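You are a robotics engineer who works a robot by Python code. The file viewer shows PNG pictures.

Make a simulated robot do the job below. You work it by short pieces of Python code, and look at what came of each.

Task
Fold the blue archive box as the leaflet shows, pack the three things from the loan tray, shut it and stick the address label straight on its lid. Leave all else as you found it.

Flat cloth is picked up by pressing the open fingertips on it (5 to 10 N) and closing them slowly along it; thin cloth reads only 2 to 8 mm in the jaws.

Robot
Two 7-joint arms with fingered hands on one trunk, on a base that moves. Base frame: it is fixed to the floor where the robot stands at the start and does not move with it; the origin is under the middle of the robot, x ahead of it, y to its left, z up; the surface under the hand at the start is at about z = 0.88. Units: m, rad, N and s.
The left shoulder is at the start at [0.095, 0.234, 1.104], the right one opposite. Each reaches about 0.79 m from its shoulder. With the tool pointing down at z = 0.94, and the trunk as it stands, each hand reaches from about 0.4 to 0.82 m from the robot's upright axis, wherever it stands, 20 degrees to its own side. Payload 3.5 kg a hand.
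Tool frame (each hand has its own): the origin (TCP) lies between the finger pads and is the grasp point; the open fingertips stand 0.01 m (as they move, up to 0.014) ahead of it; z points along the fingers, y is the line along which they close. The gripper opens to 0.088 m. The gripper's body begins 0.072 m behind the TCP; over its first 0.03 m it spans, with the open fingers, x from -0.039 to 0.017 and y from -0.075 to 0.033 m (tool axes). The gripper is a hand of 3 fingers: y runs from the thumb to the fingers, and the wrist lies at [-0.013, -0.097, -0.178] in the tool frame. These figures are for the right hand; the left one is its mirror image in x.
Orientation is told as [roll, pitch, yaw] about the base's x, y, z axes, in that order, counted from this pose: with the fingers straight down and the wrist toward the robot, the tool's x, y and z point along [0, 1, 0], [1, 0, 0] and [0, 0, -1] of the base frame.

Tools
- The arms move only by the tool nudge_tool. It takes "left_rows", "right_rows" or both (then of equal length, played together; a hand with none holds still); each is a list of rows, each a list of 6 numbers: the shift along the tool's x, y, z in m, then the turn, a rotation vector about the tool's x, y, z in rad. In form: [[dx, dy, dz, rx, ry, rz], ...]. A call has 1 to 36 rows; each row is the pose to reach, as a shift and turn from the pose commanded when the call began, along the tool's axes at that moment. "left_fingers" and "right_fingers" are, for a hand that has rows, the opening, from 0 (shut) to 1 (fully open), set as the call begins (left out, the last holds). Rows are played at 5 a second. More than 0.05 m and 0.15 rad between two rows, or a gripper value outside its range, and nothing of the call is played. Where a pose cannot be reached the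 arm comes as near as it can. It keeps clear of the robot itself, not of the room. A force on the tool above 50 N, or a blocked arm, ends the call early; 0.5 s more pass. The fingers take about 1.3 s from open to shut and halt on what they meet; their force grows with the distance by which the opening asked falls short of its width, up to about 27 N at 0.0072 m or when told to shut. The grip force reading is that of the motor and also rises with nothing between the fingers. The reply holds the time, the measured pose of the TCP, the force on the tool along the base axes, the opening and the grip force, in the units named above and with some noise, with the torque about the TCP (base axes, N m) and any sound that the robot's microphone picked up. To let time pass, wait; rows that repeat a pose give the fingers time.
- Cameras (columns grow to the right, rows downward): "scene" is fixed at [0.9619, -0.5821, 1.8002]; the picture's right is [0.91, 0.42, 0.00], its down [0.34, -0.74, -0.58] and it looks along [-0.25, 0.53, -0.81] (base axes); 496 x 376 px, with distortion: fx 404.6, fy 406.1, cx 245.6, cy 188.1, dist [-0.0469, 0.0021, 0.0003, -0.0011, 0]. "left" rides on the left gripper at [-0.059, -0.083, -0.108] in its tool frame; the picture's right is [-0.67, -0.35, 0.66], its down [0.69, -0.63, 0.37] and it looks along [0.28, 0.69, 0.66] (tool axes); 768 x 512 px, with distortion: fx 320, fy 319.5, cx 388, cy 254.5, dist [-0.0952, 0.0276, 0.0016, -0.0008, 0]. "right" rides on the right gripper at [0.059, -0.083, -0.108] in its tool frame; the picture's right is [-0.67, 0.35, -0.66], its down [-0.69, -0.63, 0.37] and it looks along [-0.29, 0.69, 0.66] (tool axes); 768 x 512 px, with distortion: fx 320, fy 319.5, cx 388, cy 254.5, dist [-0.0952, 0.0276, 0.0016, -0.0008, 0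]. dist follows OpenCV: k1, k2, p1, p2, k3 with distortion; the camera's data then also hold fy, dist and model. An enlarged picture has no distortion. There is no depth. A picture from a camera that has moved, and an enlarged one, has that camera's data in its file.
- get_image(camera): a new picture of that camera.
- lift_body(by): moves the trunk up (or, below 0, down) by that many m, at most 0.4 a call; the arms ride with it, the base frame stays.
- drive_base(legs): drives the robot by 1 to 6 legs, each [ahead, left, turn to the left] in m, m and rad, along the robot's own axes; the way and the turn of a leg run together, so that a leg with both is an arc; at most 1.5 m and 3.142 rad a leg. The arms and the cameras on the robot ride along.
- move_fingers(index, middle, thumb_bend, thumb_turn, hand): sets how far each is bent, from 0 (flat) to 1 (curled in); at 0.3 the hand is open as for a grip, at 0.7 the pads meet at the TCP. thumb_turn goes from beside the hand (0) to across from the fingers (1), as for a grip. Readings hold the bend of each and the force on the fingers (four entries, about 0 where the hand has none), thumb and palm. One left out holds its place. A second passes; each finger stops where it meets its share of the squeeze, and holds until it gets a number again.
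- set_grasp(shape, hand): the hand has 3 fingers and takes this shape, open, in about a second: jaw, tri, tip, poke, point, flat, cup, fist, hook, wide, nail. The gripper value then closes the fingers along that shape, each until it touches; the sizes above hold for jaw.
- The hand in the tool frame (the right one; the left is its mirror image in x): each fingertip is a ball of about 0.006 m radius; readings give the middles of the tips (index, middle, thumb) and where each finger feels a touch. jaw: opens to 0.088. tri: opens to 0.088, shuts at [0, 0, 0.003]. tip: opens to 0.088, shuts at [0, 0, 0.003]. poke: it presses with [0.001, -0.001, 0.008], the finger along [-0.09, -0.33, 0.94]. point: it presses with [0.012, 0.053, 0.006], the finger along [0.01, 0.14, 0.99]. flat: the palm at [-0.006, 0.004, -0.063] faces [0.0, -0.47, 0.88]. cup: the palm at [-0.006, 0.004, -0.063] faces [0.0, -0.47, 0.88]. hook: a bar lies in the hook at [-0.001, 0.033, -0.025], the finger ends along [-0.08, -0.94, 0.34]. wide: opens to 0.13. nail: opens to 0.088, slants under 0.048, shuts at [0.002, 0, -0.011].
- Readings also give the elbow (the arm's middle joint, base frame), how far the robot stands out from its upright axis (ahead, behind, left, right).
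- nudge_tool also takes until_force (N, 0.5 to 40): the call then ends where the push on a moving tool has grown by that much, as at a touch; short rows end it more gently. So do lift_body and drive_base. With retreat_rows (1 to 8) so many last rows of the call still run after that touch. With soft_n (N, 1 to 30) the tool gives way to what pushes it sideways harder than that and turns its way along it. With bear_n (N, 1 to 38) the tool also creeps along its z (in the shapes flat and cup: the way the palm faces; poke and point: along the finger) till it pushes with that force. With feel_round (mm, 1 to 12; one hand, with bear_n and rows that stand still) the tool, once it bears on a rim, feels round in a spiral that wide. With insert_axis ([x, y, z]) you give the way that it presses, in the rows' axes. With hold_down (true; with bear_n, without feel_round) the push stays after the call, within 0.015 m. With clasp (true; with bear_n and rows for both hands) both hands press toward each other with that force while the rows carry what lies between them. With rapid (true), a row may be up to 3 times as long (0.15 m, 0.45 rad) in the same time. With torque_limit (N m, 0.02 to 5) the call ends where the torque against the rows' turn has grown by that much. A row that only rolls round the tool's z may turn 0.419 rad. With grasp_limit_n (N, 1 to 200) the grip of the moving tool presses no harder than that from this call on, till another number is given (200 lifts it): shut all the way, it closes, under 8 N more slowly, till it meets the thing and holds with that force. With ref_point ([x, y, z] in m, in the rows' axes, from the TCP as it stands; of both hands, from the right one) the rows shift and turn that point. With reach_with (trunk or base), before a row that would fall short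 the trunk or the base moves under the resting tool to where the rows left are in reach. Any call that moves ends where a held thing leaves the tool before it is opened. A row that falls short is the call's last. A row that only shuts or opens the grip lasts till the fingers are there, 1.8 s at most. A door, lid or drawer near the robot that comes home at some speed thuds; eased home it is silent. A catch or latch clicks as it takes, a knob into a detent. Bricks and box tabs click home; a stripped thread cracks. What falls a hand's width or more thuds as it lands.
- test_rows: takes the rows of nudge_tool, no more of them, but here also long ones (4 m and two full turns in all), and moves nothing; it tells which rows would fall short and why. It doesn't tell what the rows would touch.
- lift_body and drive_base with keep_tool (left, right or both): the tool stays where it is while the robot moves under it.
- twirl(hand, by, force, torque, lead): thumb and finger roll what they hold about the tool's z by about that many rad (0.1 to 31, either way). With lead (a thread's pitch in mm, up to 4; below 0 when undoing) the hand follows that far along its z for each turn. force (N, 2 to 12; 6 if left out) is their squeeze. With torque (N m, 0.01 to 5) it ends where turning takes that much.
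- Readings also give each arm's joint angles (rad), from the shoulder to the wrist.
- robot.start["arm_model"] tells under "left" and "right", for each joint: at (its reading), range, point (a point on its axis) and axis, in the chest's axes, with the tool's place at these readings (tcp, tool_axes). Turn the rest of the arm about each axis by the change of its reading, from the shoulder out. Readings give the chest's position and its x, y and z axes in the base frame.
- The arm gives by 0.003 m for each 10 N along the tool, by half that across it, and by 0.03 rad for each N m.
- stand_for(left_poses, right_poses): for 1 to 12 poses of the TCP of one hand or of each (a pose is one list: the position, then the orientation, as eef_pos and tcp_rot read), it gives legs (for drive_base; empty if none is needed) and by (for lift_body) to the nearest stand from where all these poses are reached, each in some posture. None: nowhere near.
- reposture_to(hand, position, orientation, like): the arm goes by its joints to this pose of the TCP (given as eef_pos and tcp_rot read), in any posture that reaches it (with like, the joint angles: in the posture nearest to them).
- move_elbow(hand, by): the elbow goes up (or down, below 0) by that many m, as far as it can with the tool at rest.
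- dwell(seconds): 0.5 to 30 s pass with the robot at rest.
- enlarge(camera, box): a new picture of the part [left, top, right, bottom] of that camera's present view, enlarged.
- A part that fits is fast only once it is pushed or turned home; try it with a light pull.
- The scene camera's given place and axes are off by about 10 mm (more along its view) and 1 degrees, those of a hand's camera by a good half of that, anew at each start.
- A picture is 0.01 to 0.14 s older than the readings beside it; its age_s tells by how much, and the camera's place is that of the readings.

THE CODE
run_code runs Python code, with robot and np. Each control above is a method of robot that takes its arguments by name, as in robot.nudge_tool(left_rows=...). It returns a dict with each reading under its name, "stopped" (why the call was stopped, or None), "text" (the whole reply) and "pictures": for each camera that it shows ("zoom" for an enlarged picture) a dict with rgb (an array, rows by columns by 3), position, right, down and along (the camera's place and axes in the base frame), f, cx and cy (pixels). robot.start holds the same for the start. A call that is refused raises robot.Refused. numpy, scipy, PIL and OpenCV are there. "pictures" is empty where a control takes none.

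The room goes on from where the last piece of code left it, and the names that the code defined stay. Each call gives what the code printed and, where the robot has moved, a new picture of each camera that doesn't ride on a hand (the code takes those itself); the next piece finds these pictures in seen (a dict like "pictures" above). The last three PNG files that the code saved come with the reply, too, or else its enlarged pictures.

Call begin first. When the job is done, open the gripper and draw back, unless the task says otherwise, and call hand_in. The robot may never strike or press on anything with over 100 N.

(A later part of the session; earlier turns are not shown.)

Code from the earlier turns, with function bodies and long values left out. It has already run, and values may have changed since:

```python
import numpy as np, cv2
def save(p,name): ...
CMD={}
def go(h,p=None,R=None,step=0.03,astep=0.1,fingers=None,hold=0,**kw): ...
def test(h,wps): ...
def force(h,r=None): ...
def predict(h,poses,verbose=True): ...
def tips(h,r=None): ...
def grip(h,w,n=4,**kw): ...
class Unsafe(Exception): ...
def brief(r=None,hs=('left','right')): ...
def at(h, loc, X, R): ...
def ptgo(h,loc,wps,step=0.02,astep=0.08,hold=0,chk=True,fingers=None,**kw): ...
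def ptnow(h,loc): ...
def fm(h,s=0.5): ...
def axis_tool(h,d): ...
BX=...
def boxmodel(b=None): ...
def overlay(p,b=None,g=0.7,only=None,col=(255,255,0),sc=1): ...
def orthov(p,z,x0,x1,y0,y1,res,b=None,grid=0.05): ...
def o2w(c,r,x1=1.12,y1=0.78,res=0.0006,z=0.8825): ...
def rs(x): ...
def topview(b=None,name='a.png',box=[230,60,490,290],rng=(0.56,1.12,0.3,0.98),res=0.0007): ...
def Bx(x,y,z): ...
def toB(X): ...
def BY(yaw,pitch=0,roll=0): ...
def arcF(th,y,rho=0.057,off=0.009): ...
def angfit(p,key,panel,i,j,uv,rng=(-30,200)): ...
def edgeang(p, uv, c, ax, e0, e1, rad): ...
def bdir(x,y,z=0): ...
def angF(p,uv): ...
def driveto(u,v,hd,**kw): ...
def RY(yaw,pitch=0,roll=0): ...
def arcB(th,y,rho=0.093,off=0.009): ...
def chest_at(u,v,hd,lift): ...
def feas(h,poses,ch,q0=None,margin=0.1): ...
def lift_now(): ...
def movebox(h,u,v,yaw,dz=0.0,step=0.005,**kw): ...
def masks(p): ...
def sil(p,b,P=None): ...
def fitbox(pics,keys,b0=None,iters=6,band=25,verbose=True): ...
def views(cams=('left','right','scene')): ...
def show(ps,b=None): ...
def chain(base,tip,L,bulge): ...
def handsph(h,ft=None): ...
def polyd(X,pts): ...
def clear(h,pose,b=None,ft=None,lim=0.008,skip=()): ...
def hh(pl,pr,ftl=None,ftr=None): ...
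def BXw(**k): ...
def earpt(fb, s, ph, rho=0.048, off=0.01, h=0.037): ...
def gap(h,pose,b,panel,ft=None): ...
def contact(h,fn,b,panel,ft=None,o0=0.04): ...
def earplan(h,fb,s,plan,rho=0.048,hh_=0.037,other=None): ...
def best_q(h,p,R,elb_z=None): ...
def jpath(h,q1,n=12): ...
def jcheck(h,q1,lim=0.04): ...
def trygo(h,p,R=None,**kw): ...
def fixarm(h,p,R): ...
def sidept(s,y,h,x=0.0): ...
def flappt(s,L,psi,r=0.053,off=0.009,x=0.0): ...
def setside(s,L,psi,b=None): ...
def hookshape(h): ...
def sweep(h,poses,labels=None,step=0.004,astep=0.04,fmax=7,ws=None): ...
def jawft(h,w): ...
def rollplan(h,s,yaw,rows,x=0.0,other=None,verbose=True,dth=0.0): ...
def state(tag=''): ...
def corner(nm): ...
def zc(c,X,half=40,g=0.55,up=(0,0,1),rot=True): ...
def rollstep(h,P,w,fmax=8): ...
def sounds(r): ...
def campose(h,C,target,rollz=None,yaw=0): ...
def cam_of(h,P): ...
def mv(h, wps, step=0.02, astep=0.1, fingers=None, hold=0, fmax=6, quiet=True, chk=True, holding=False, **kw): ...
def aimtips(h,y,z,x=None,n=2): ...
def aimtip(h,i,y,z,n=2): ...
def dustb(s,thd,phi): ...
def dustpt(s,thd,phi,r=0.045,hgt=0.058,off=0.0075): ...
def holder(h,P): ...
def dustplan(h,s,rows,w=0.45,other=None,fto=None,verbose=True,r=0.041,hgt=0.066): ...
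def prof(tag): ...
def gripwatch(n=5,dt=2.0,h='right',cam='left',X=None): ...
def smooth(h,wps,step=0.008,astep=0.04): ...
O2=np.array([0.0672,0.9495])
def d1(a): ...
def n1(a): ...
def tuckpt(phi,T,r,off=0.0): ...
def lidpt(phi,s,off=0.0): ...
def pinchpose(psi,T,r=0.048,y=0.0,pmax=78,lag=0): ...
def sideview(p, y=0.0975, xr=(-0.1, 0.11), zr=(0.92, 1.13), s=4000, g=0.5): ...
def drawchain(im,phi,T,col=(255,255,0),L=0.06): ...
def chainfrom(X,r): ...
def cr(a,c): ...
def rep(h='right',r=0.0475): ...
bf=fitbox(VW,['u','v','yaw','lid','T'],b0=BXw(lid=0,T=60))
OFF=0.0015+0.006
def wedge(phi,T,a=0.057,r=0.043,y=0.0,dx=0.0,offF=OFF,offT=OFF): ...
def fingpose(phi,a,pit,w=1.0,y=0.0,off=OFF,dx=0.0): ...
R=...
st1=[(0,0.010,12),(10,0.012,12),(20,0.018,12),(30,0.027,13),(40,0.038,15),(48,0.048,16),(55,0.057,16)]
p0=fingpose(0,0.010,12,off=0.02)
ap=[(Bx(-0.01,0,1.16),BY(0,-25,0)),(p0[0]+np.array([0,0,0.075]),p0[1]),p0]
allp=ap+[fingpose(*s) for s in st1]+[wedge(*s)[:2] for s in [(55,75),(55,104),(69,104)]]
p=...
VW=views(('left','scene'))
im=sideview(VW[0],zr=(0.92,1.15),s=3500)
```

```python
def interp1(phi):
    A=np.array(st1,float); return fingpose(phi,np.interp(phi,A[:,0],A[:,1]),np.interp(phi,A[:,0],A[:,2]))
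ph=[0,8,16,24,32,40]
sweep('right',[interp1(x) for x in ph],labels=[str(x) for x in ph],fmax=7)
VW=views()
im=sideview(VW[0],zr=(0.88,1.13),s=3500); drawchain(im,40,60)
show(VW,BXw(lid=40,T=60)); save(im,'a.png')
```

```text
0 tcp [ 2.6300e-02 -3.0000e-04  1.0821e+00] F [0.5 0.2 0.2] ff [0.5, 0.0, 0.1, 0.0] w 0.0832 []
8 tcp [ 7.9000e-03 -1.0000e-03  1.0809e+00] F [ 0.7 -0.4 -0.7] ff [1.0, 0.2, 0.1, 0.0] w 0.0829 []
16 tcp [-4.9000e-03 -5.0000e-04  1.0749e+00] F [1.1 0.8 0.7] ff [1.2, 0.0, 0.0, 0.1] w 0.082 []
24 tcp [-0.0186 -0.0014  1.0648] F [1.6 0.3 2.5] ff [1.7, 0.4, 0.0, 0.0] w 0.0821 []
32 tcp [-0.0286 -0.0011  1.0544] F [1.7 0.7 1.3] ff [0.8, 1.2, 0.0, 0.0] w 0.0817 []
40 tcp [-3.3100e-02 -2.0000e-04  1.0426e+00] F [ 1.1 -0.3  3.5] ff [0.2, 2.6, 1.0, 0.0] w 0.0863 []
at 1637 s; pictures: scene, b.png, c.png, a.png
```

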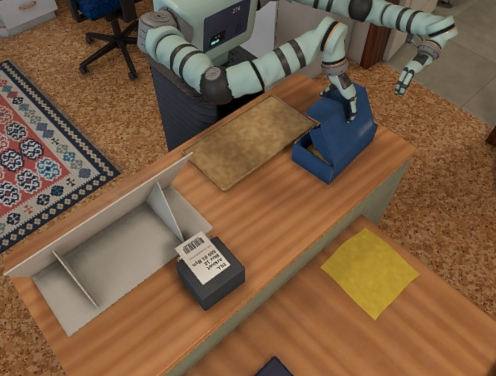

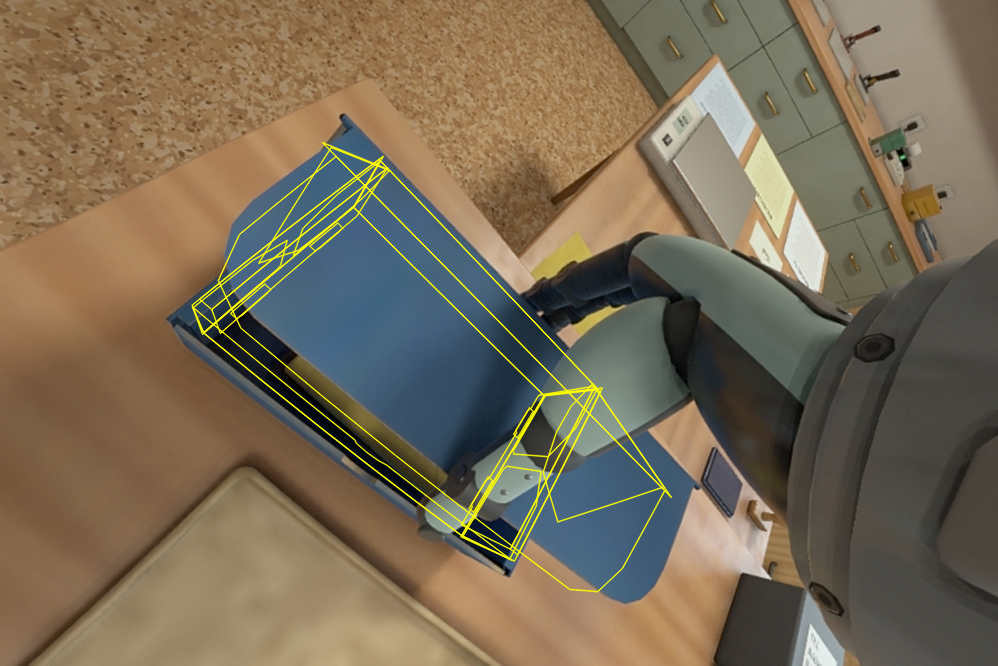

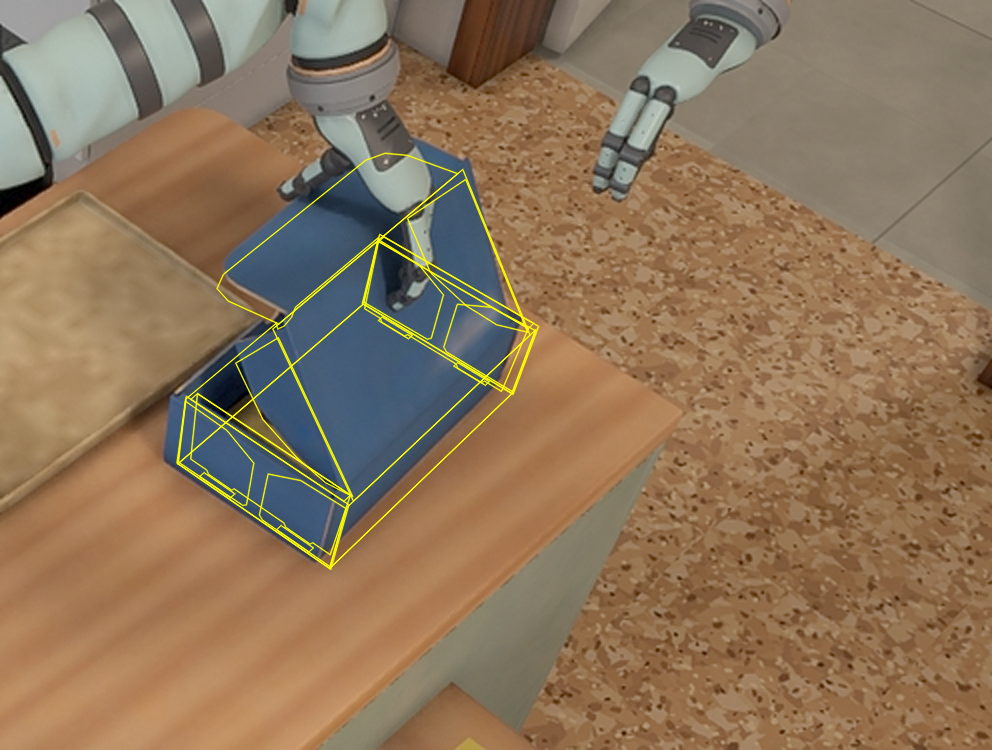

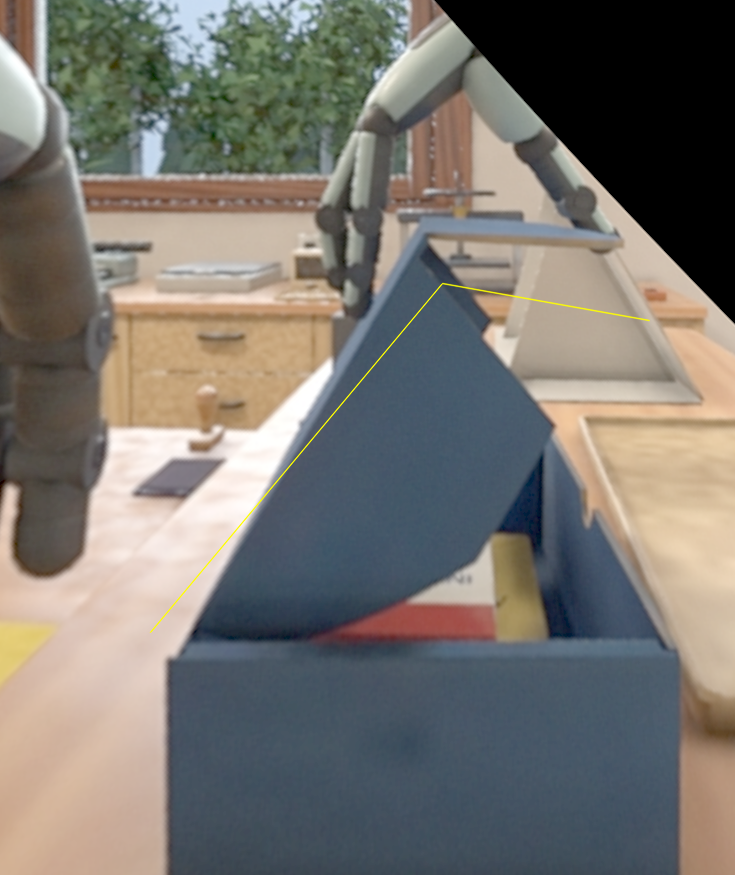

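```python
b0=BXw(lid=30,T=62); b0['u']-=0.009
bf=fitbox(VW,['u','v','yaw','lid','T'],b0=b0)
show(VW,bf)
print([toB(t).round(4) for t in tips('right')])
```

```text
{'u': 0.6975, 'v': 0.5606, 'yaw': 3.9, 'lid': 32.8, 'T': 57.1}
[array([0.016 , 0.0048, 1.0281]), array([ 0.0155, -0.0099,  1.0266]), array([-8.3500e-02, -5.0000e-04,  1.0549e+00])]
at 1637 s; pictures: a.png, b.png, c.png
```

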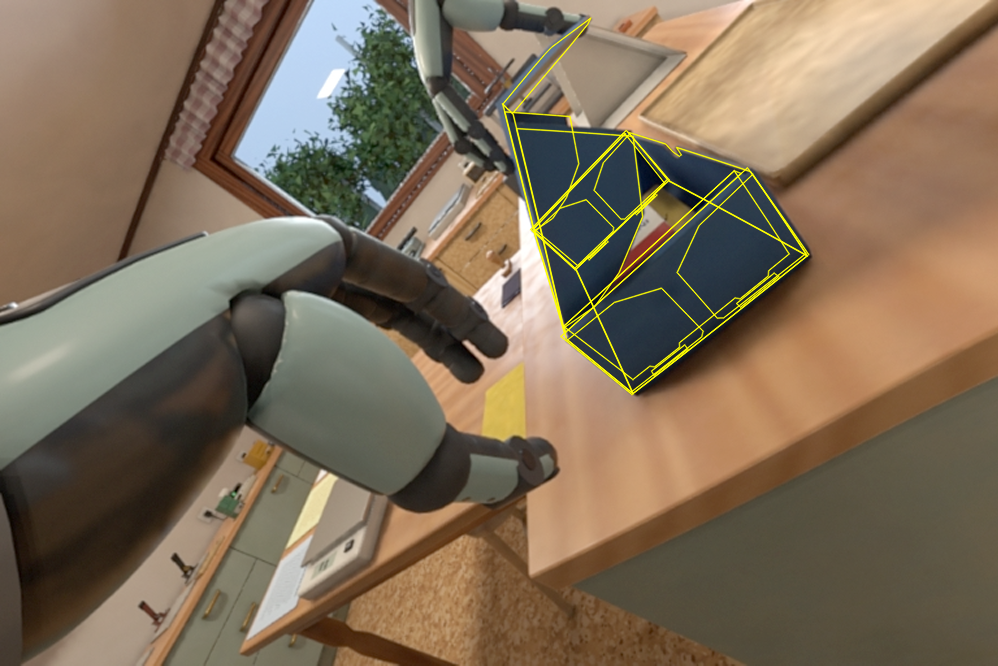

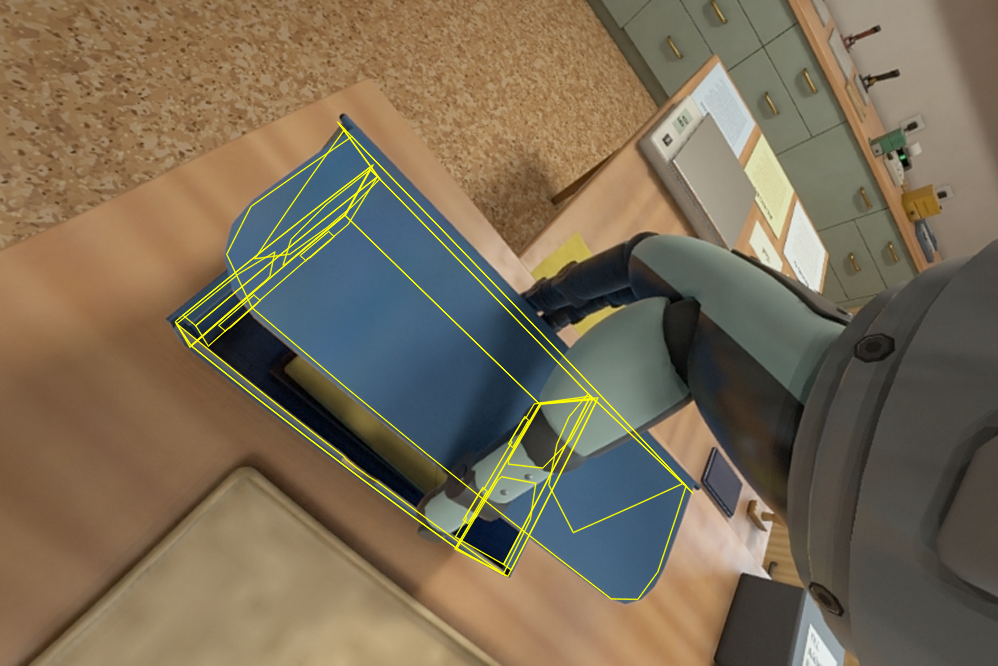

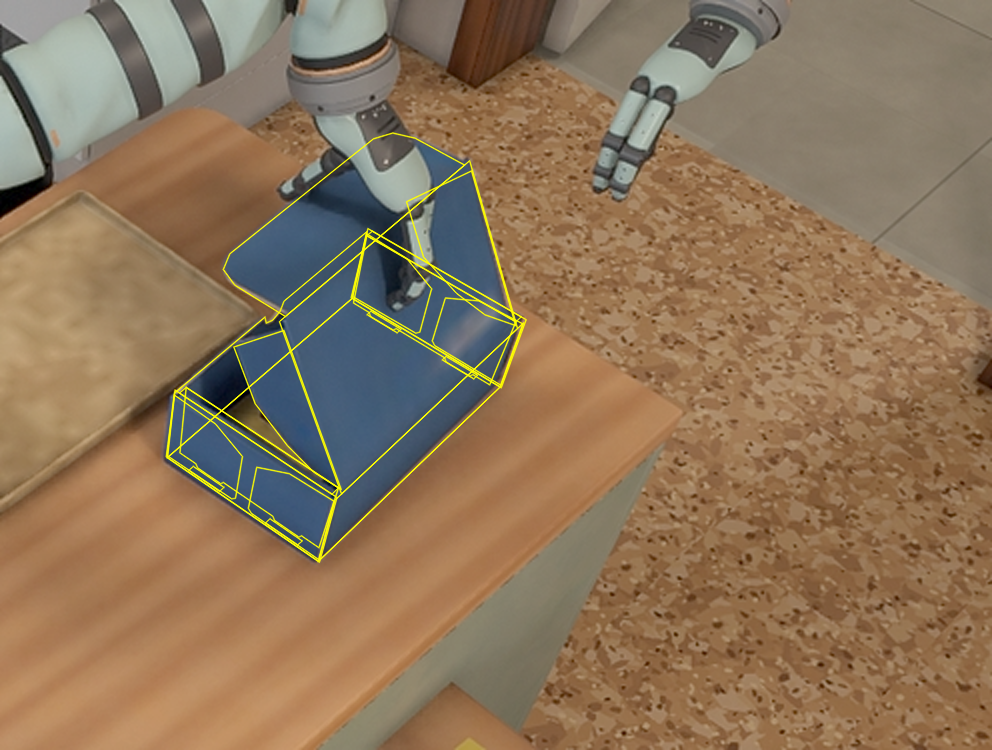

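```python
BX.update(u=0.6975-0.003,v=0.5606,yaw=3.9)
st2=[(32,0.045,19),(38,0.050,22),(45,0.055,21),(50,0.057,17),(55,0.057,13)]
for s in st2: print(s,clear('right',fingpose(*s),BXw(lid=s[0],T=62),jawft('right',1.0),lim=0.012))
predict('right',[fingpose(*s) for s in st2])
sweep('right',[fingpose(*s) for s in st2],labels=[str(s) for s in st2],fmax=8)
PvL3=(Bx(0.0,0.195,0.96),BY(-85,-22,0))
print(clear('left',PvL3,BXw(lid=55,T=62),jawft('left',0.4),lim=0.04), hh(PvL3,CMD['right'])); predict('left',[PvL3])
mv('left',[PvL3])
VW=views()
print('cam',toB(VW[0]['position']))
im=sideview(VW[0],xr=(-0.13,0.09),zr=(0.88,1.07),s=4000); drawchain(im,55,62)
bf=fitbox(VW,['u','v','yaw','lid','T'],b0=BXw(lid=55,T=62))
show(VW,bf); save(im,'a.png')
```

```text
(32, 0.045, 19) {'lid': ('idx2', -2), 'T': ('th2', -3)}
(38, 0.05, 22) {'lid': ('idx2', -2), 'T': ('th2', 4)}
(45, 0.055, 21) {'lid': ('idx2', -2), 'T': ('th2', 8)}
(50, 0.057, 17) {'lid': ('idx2', -2), 'T': ('th2', 8)}
(55, 0.057, 13) {'lid': ('idx2', -2), 'T': ('th2', 9)}
  pred right leaf (0.131, 'fore') table (0.174, 'hand') err 0.0 q [ 1.62  0.55 -0.97  1.51  1.82 -2.07  1.83]
(32, 0.045, 19) tcp [-1.7900e-02 -1.0000e-04  1.0456e+00] F [ 2.4 -0.   2.5] ff [1.1, 2.9, 1.3, 0.0] w 0.0812 []
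(38, 0.05, 22) tcp [-2.0200e-02  5.0000e-04  1.0408e+00] F [ 1.4 -0.8  2. ] ff [0.1, 2.1, 0.0, 0.0] w 0.0848 []
(45, 0.055, 21) tcp [-2.65e-02 -1.00e-04  1.03e+00] F [0.9 0.2 2.5] ff [0.3, 2.5, 0.0, 0.0] w 0.0848 []
(50, 0.057, 17) tcp [-2.9700e-02  6.0000e-04  1.0211e+00] F [0.9 0.5 1.4] ff [2.9, 0.0, 0.0, 0.1] w 0.0848 []
(55, 0.057, 13) tcp [-0.0365 -0.0018  1.0127] F [ 1.6 -0.2  2.9] ff [2.8, 0.0, 0.0, 0.0] w 0.0845 []
{} (149, 'mid0', 'idx1')
  pred left leaf (0.581, 'fing') table (0.097, 'fore') err 0.0001 q [ 1.    0.97 -0.52  1.37  2.47 -1.47 -0.64]
cam [-0.0644  0.3007  1.0206]
{'u': 0.6905, 'v': 0.5592, 'yaw': 5.5, 'lid': 56.3, 'T': 64.3}
at 1645 s; pictures: scene, b.png, c.png, a.png
```

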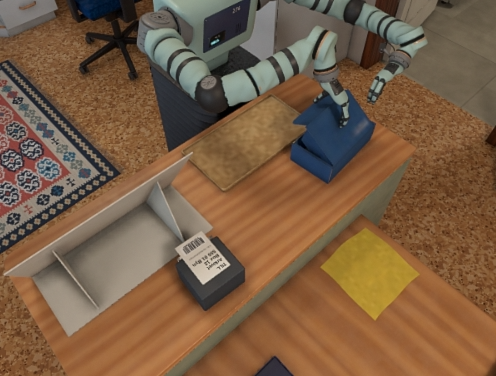

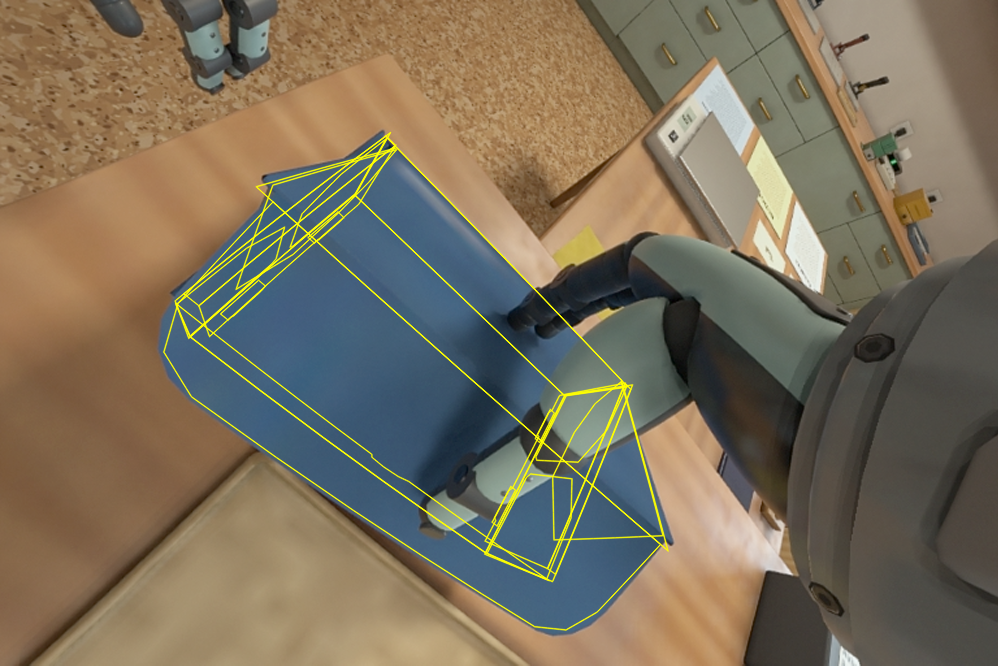

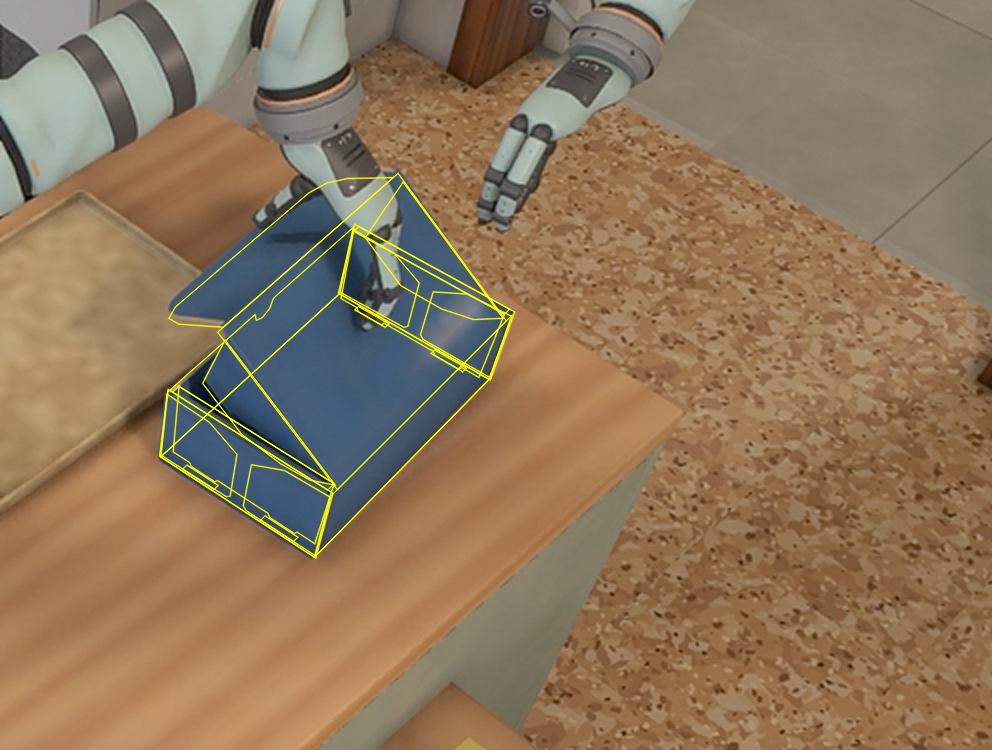

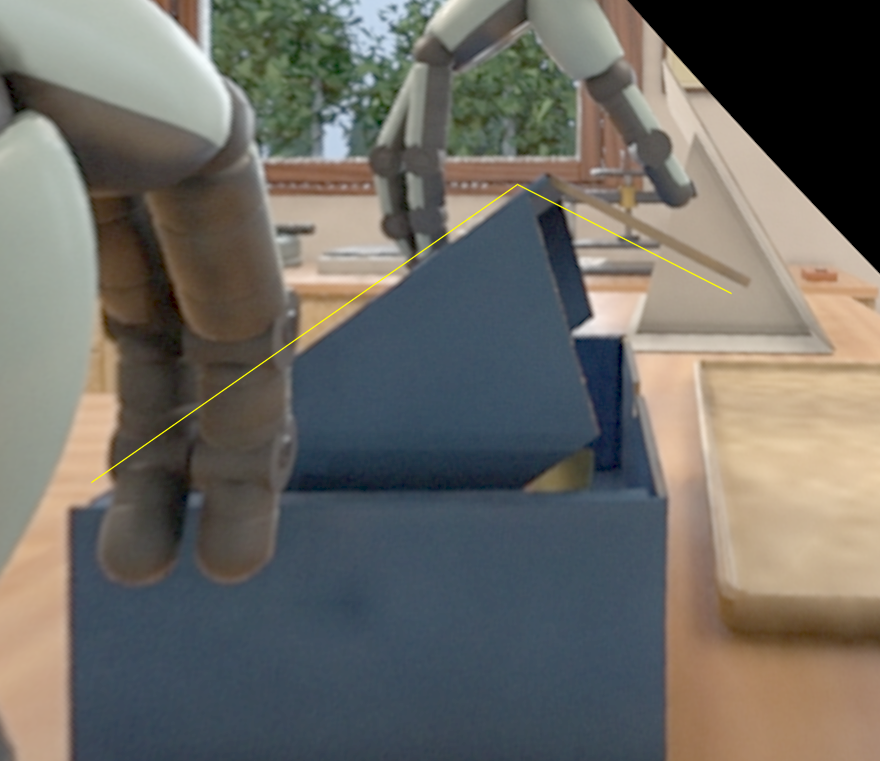

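```python
BX.update(u=0.6875,v=0.5592,yaw=5.4)
tp=[toB(t) for t in tips('right')]; print(np.round(tp,4))
for t in tp[:2]:
    X=np.array([t[0],t[2]])-O2; s=np.sqrt(X@X-OFF**2); print('phi from finger',np.degrees(np.arctan2(-X[0],X[1]))+np.degrees(np.arcsin(OFF/np.linalg.norm(X))),'a',0.13-s)
def wstep(phi,T,a=0.058,r=0.043,fmax=12,**k):
    p,R,w,pit=wedge(phi,T,a=a,r=r,**k)
    setw = abs(w-wstep.w)>0.034
    for i in range(3):
        rr=go('right',p,R,step=0.003,astep=0.03,fingers=float(min(w,1)) if setw else None,hold=2,quiet=True)
        if not rr['stopped'] or 'held thing left' not in rr['stopped']: break
    if setw: wstep.w=w
    tp=[toB(t) for t in tips('right')]
    F=force('right')
    print((phi,T),'w %.2f'%wstep.w,'F',np.round([F@bdir(1,0),F@bdir(0,1),F[2]],1),'ff',rr['right_finger forces'],'width',rr['right_width'],'th',tp[2].round(4),'idx',tp[0].round(4),rr['stopped'],sounds(rr))
    if rr['stopped'] or np.linalg.norm(F)>fmax: raise Unsafe('wstep')
wstep.w=1.0
for T in [62,72,81]: wstep(54,T)
VW=views()
im=sideview(VW[0],xr=(-0.13,0.09),zr=(0.88,1.07),s=4000); drawchain(im,54,81)
bf=fitbox(VW,['u','v','yaw','lid','T'],b0=BXw(lid=54,T=80,u=0.6905))
show(VW,bf); save(im,'a.png')
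```

```text
[[ 8.5000e-03  4.2000e-03  9.9960e-01]
 [ 1.6600e-02 -1.0000e-02  9.9810e-01]
 [-7.9200e-02  1.0000e-03  1.0231e+00]]
phi from finger 55.096534092319665 a 0.05319212279980651
phi from finger 52.291625785692126 a 0.06024277815164944
(54, 62) w 0.94 F [0.5 0.1 1.2] ff [1.4, 0.4, 0.1, 0.0, 0.0, 0.1] width 0.0795 th [-7.9700e-02 -2.0000e-04  1.0145e+00] idx [0.0135 0.0061 0.9983] None []
(54, 72) w 0.90 F [0.2 0.7 1.4] ff [0.2, 0.8, 0.0, 0.1, 1.0, 0.0] width 0.0779 th [-7.8200e-02  8.0000e-04  1.0078e+00] idx [0.0135 0.005  0.9973] None []
(54, 81) w 0.86 F [ 0.3 -0.2  2.1] ff [1.4, 0.6, 0.0, 0.0, 2.1, 0.0] width 0.0724 th [-7.1400e-02 -6.0000e-04  1.0007e+00] idx [0.0104 0.0041 0.9969] None []
{'u': 0.6927, 'v': 0.5601, 'yaw': 5.2, 'lid': 58.0, 'T': 76.0}
at 1649 s; pictures: scene, b.png, c.png, a.png
```

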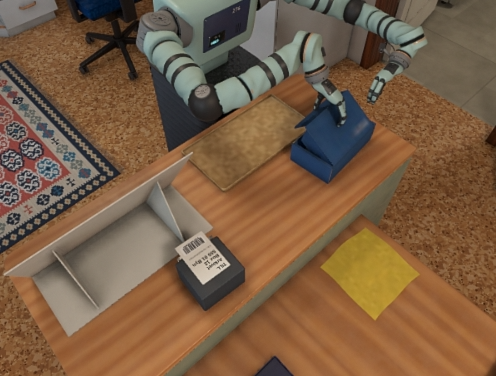

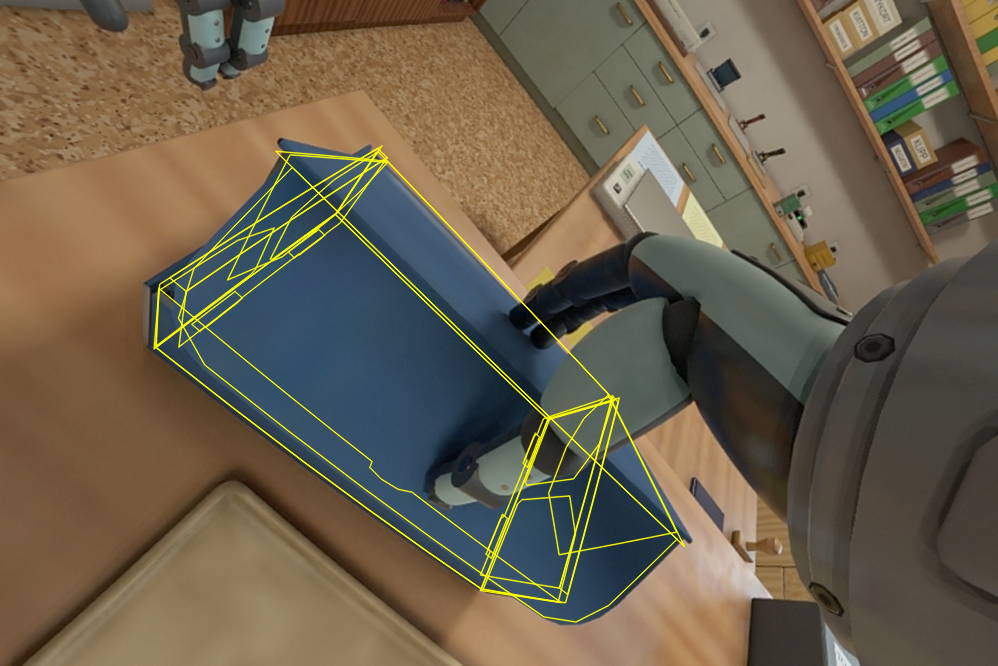

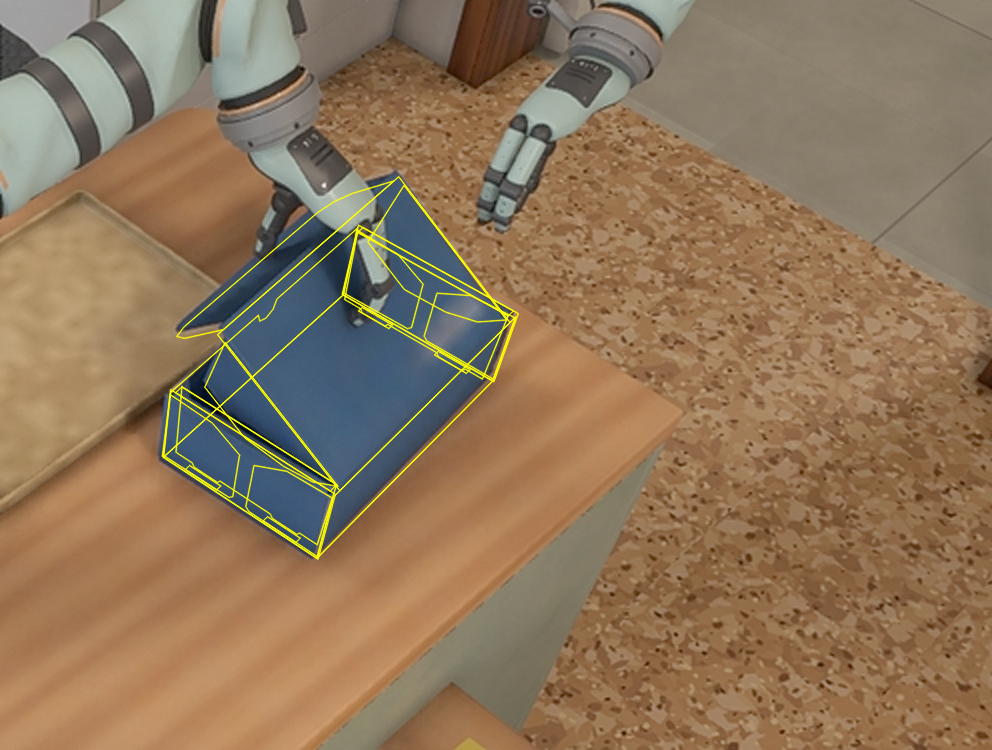

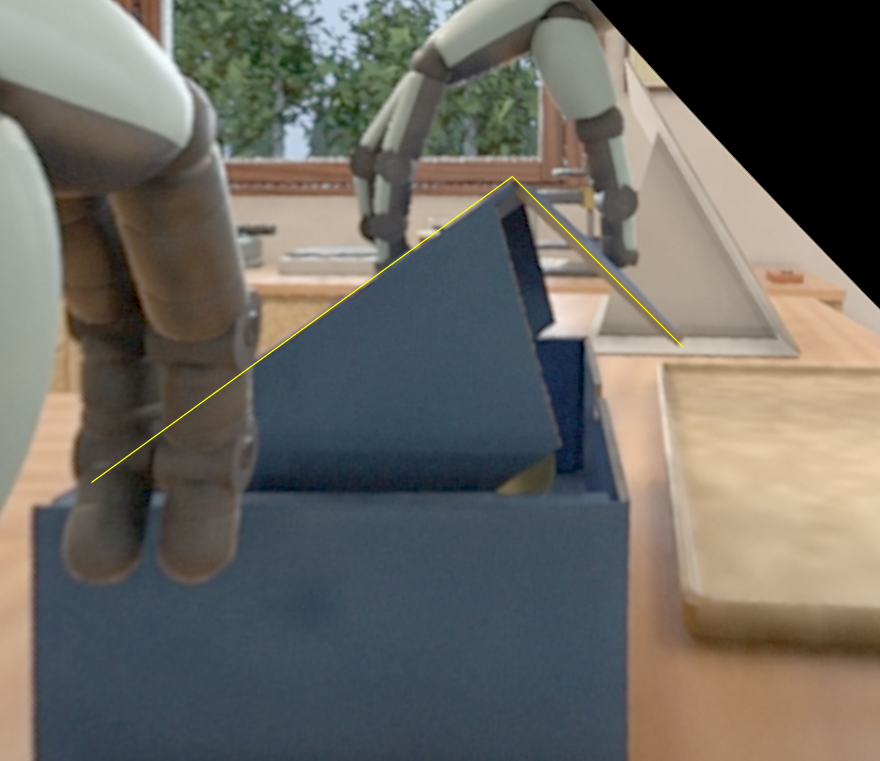

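```python
for T in [88,95,102]: wstep(54,T)
VW=views()
im=sideview(VW[0],xr=(-0.13,0.09),zr=(0.88,1.07),s=4000); drawchain(im,54,102)
bf=fitbox(VW,['u','v','yaw','lid','T'],b0=BXw(lid=54,T=100,u=0.6915))
show(VW,bf); save(im,'a.png')
```

```text
(54, 88) w 0.82 F [-1.6 -1.   1.3] ff [0.1, 0.0, 0.0, 0.0, 2.2, 0.0] width 0.0717 th [-7.070e-02 -8.000e-04  9.964e-01] idx [0.0121 0.0048 0.9977] None []
(54, 95) w 0.78 F [-1.7 -0.1  2.3] ff [0.9, 0.1, 0.0, 0.0, 2.2, 0.0] width 0.0679 th [-0.0678 -0.0013  0.9915] idx [0.0086 0.004  0.996 ] None []
(54, 102) w 0.73 F [-1.3 -0.4  1.9] ff [1.6, 0.4, 0.0, 0.1, 3.0, 0.0] width 0.065 th [-6.480e-02 -3.000e-04  9.905e-01] idx [0.0084 0.0063 0.9972] None []
{'u': 0.699, 'v': 0.5591, 'yaw': 5.5, 'lid': 60.2, 'T': 83.5}
at 1652 s; pictures: scene, b.png, c.png, a.png
```

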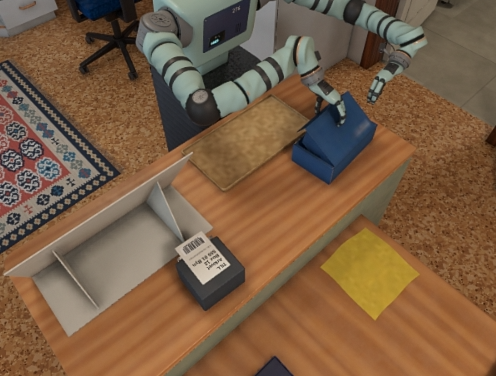

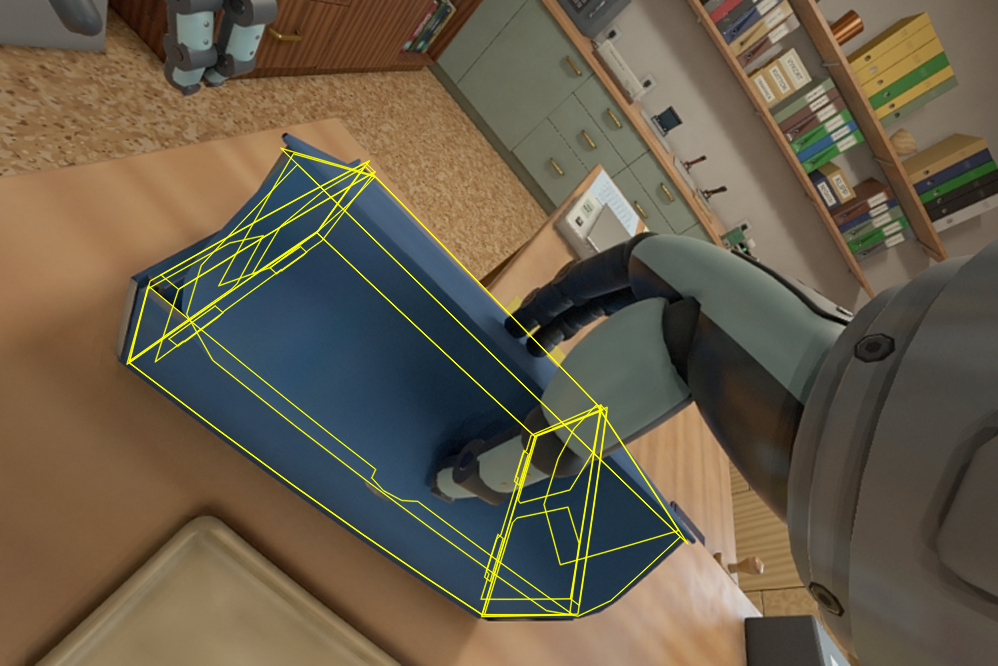

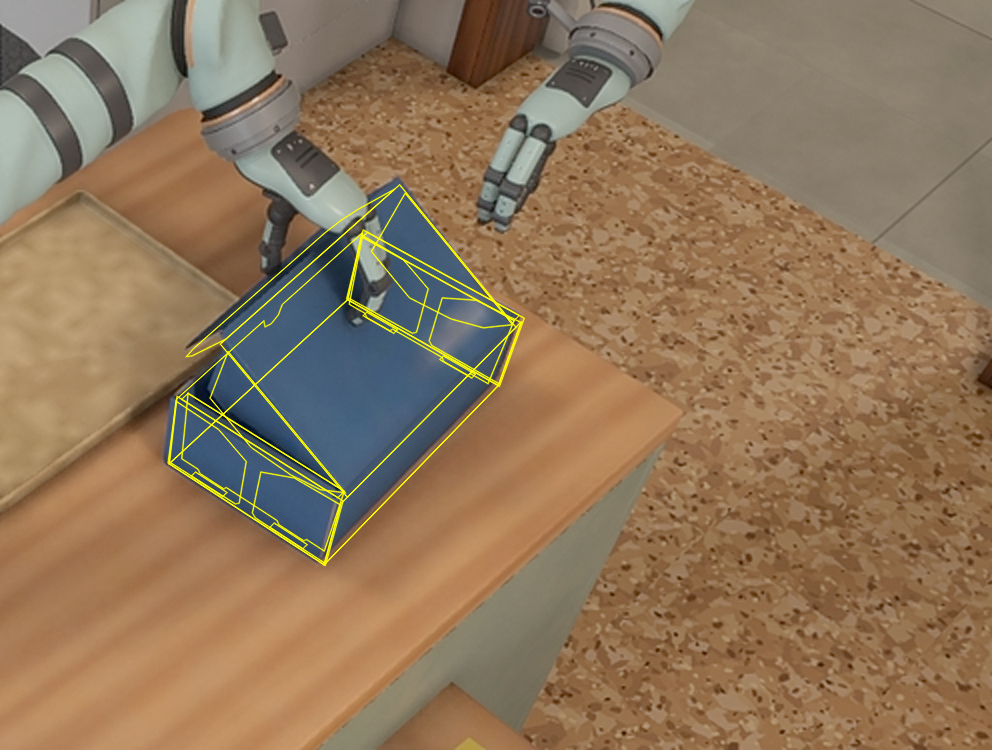

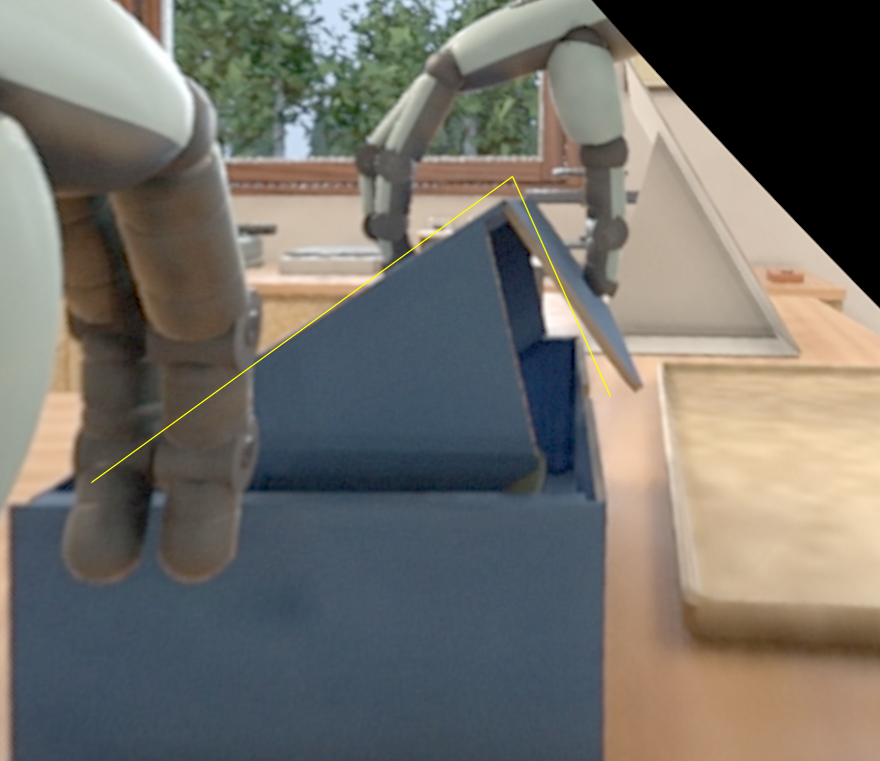

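```python
BX.update(u=0.6875+0.0072*np.cos(np.radians(5.4)),v=0.5592+0.0072*np.sin(np.radians(5.4)))
LL=0.132
def tuckpt(phi,T,r,off=0.0): return O2+LL*d1(phi)+r*d1(phi+T)+off*n1(phi+T)
def tips2():
    t=np.array([toB(x) for x in tips('right')]); return t[:,[0,2]]
def wnom(F,Th):
    dv=F-Th; dist=np.linalg.norm(dv); pit=-np.degrees(np.arctan2(dv[1],dv[0]))
    R=BY(0,pit,0); mid=(F+Th)/2; w=(dist/2-0.0056)/0.0443
    return Bx(mid[0],0,mid[1])-R@np.array([0,0,0.0025]),R,w
def cmdtips():
    p,R=CMD['right']; hw=0.0056+0.0443*wstep.w
    return toB(p+R@np.array([0,hw,0.0025]))[[0,2]],toB(p+R@np.array([0,-hw,0.0025]))[[0,2]]
t=tips2(); print(t.round(4)); Fc,Tc=cmdtips(); print(Fc.round(4),Tc.round(4))
print('finger s,off',(t[0]-O2)@d1(58),(t[0]-O2)@n1(58),(t[1]-O2)@d1(58),(t[1]-O2)@n1(58))
H=tuckpt(58,87,0); print('thumb r,off',(t[2]-H)@d1(145),(t[2]-H)@n1(145))
s0=(t[0]-O2)@d1(58); oF=(t[0]-O2)@n1(58); r0=(t[2]-H)@d1(145); oT=(t[2]-H)@n1(145)
eF=Fc-t[0]; eT=Tc-t[2]
def wgo(phi,T,s,r,fmax=12):
    F=lidpt(phi,s,oF)+eF; Th=tuckpt(phi,T,r,oT)+eT
    p,R,w=wnom(F,Th); setw=abs(w-wstep.w)>0.034
    if not setw:   # keep the opening: the thumb gets its place, the fingers take up the rest
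        p=p+R[:,1]*0.0443*(wstep.w-w)
    for i in range(3):
        rr=go('right',p,R,step=0.003,astep=0.03,fingers=float(min(w,1)) if setw else None,hold=2,quiet=True)
        if not rr['stopped'] or 'held thing left' not in rr['stopped']: break
    if setw: wstep.w=w
    tt=tips2(); Fo=force('right')
    print((phi,T),'w %.2f'%wstep.w,'F',np.round([Fo@bdir(1,0),Fo@bdir(0,1),Fo[2]],1),'ff',rr['right_finger forces'],'errF',((tt[0]-(F-eF))*1e3).round(1),'errT',((tt[2]-(Th-eT))*1e3).round(1),rr['stopped'],sounds(rr))
    if rr['stopped'] or np.linalg.norm(Fo)>fmax: raise Unsafe('wgo')
for phi,T,ds,dr in [(58,91,0.002,-0.002),(58,96,0.003,-0.003),(58,101,0.004,-0.004)]:
    wgo(phi,T,s0+ds,r0+dr)
def look(phi,T):
    global VW,im
    VW=views()
    im=sideview(VW[0],xr=(-0.11,0.09),zr=(0.92,1.06),s=5000); drawchain(im,phi,T,L=0.0614); save(im,'a.png'); save(VW[1],'b.png')
look(58,101)
```

```text
[[ 0.0012  0.9972]
 [ 0.0023  0.998 ]
 [-0.072   0.9905]]
[0.0062 0.9979] [-0.0695  0.9897]
finger s,off 0.08124832325024796 0.005477222747269973 0.08073940575586248 0.00673857241485165
thumb r,off 0.03934825990014826 0.005723499867816871
(58, 91) w 0.68 F [-1.2  0.2  1.6] ff [1.8, 0.7, 0.0, 0.0, 3.3, 0.0] errF [ 2.8 -0.8] errT [ 0.9 -2. ] None []
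(58, 96) w 0.64 F [-1.4  0.6  2.3] ff [0.6, 0.4, 0.1, 0.0, 2.4, 0.0] errF [2.1 0.6] errT [-1.2 -0.2] None []
(58, 101) w 0.60 F [-2.6  0.4  2. ] ff [1.6, 1.2, 0.0, 0.1, 3.2, 0.0] errF [2.2 0.2] errT [1.1 0.5] None []
at 1656 s; pictures: scene, a.png, b.png
```

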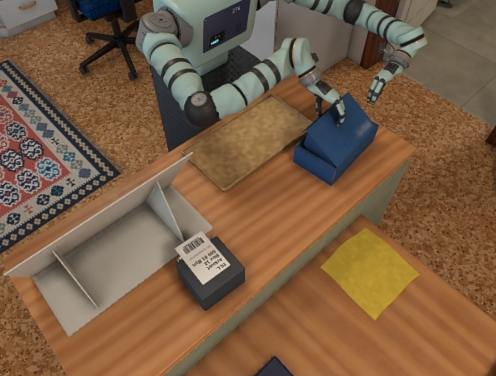

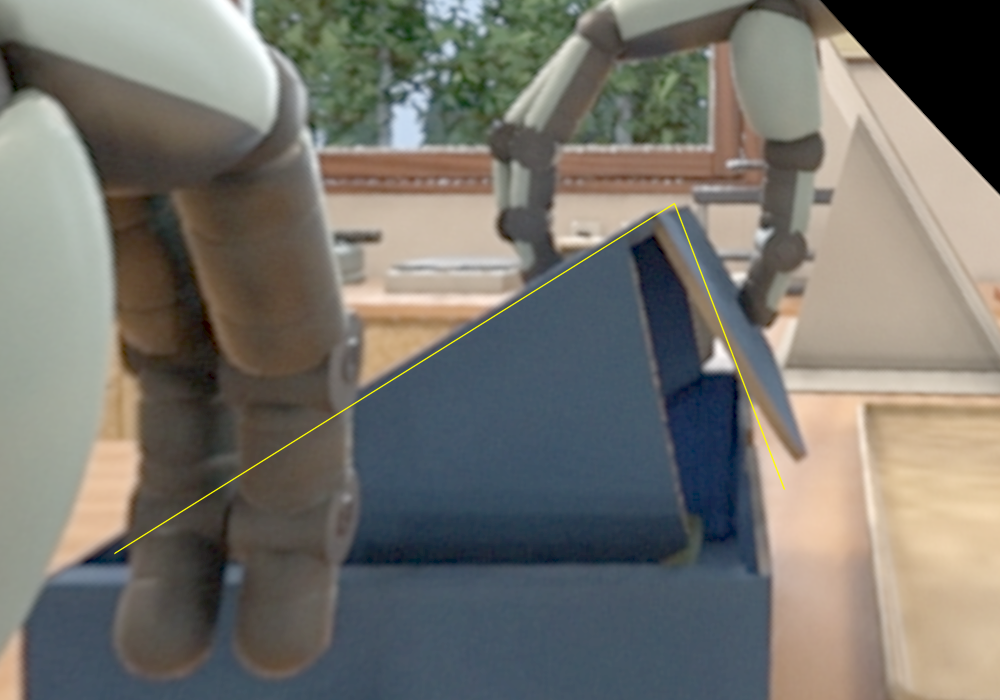

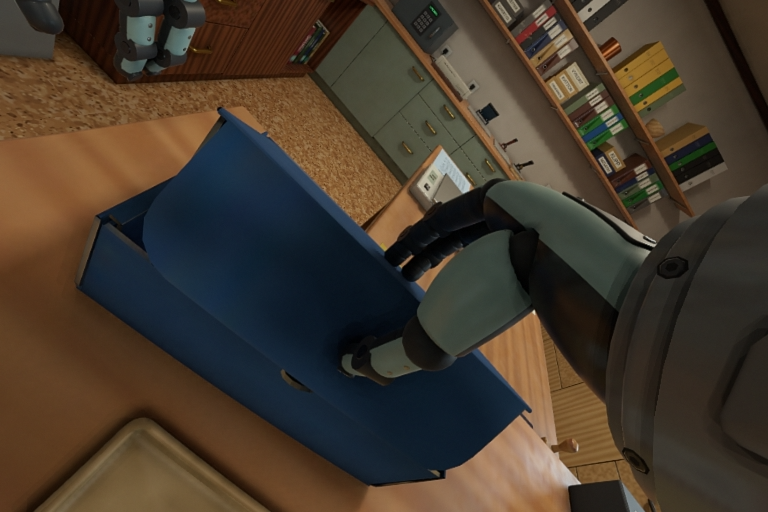

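```python
BX.update(u=BX['u']+0.0053*np.cos(np.radians(5.4)),v=BX['v']+0.0053*np.sin(np.radians(5.4)))
from scipy.spatial.transform import Rotation as Rot
def stoppose(x,y=0.025,z=0.905,yaw=-100,pit=-12,lean=12,w=0.4):
    R=Rot.from_rotvec(np.radians(lean)*bdir(0,1)).as_matrix()@BY(yaw,pit,0)
    ft=jawft('left',w)
    return Bx(x,y,z)-R@ft[0],R
bb=BXw(lid=58,T=92)
for yaw in [-90,-100,-110]:
  for lean in [8,14]:
    p=stoppose(0.0672+0.007,yaw=yaw,lean=lean)
    print(yaw,lean,'toolz',np.round([p[1][:,2]@bdir(1,0),p[1][:,2]@bdir(0,1),p[1][2,2]],2),clear('left',p,bb,jawft('left',0.4),lim=0.02),hh(p,CMD['right'],jawft('left',0.4),jawft('right',0.6)))
    predict('left',[p])
```

```text
-90 8 toolz [-0.14 -0.21 -0.97] {'base': ('th2', 10), 'B': ('idx2', -2), 'lid': ('th0', 4), 'eBL': ('th0', 12), 'L': ('th0', 11), 'L1': ('th0', 10), 'L2': ('th0', 9), 'dL': ('th0', 10), 'table': ('th2', 10)} (79, 'palm', 'idx1')
  pred left leaf (0.481, 'fing') table (0.056, 'hand') err 0.0196 q [ 1.58  0.31 -1.1   0.16  2.75 -1.66 -0.9 ]
-90 14 toolz [-0.24 -0.21 -0.95] {'base': ('th2', 9), 'B': ('idx2', -2), 'lid': ('idx0', 9), 'eBL': ('th0', 14), 'L': ('th0', 14), 'L1': ('th0', 15), 'L2': ('th0', 12), 'dL': ('th0', 14), 'table': ('th2', 9)} (87, 'idx0', 'idx1')
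  pred left leaf (0.477, 'fing') table (0.053, 'hand') err 0.0335 q [ 1.58  0.31 -1.16  0.16  2.85 -1.72 -0.81]
-100 8 toolz [-0.17 -0.2  -0.96] {'base': ('th2', 15), 'B': ('idx1', -2), 'lid': ('idx0', 3), 'table': ('th2', 9)} (81, 'idx0', 'idx1')
  pred left leaf (0.473, 'fing') table (0.054, 'hand') err 0.0438 q [ 1.58  0.3  -1.15  0.16  2.86 -1.79 -0.96]
-100 14 toolz [-0.27 -0.2  -0.94] {'base': ('th2', 14), 'B': ('idx2', -2), 'lid': ('idx0', 8), 'table': ('th2', 7)} (88, 'idx0', 'idx2')
  pred left leaf (0.478, 'fing') table (0.045, 'hand') err 0.0594 q [ 1.57  0.31 -1.15  0.16  2.86 -1.86 -0.87]
-110 8 toolz [-0.21 -0.2  -0.96] {'base': ('idx2', 17), 'B': ('idx1', -3), 'lid': ('idx0', 3), 'table': ('th2', 7)} (82, 'idx0', 'idx1')
  pred left leaf (0.476, 'fing') table (0.047, 'hand') err 0.0697 q [ 1.58  0.3  -1.15  0.16  2.86 -1.93 -1.01]
-110 14 toolz [-0.31 -0.2  -0.93] {'base': ('idx2', 17), 'B': ('idx2', -2), 'lid': ('idx0', 7), 'table': ('th2', 6)} (88, 'idx0', 'idx2')
  pred left leaf (0.477, 'fing') table (0.042, 'hand') err 0.0855 q [ 1.56  0.3  -1.11  0.16  2.86 -2.01 -0.91]
at 1656 s; pictures: none, as the robot has not moved
```

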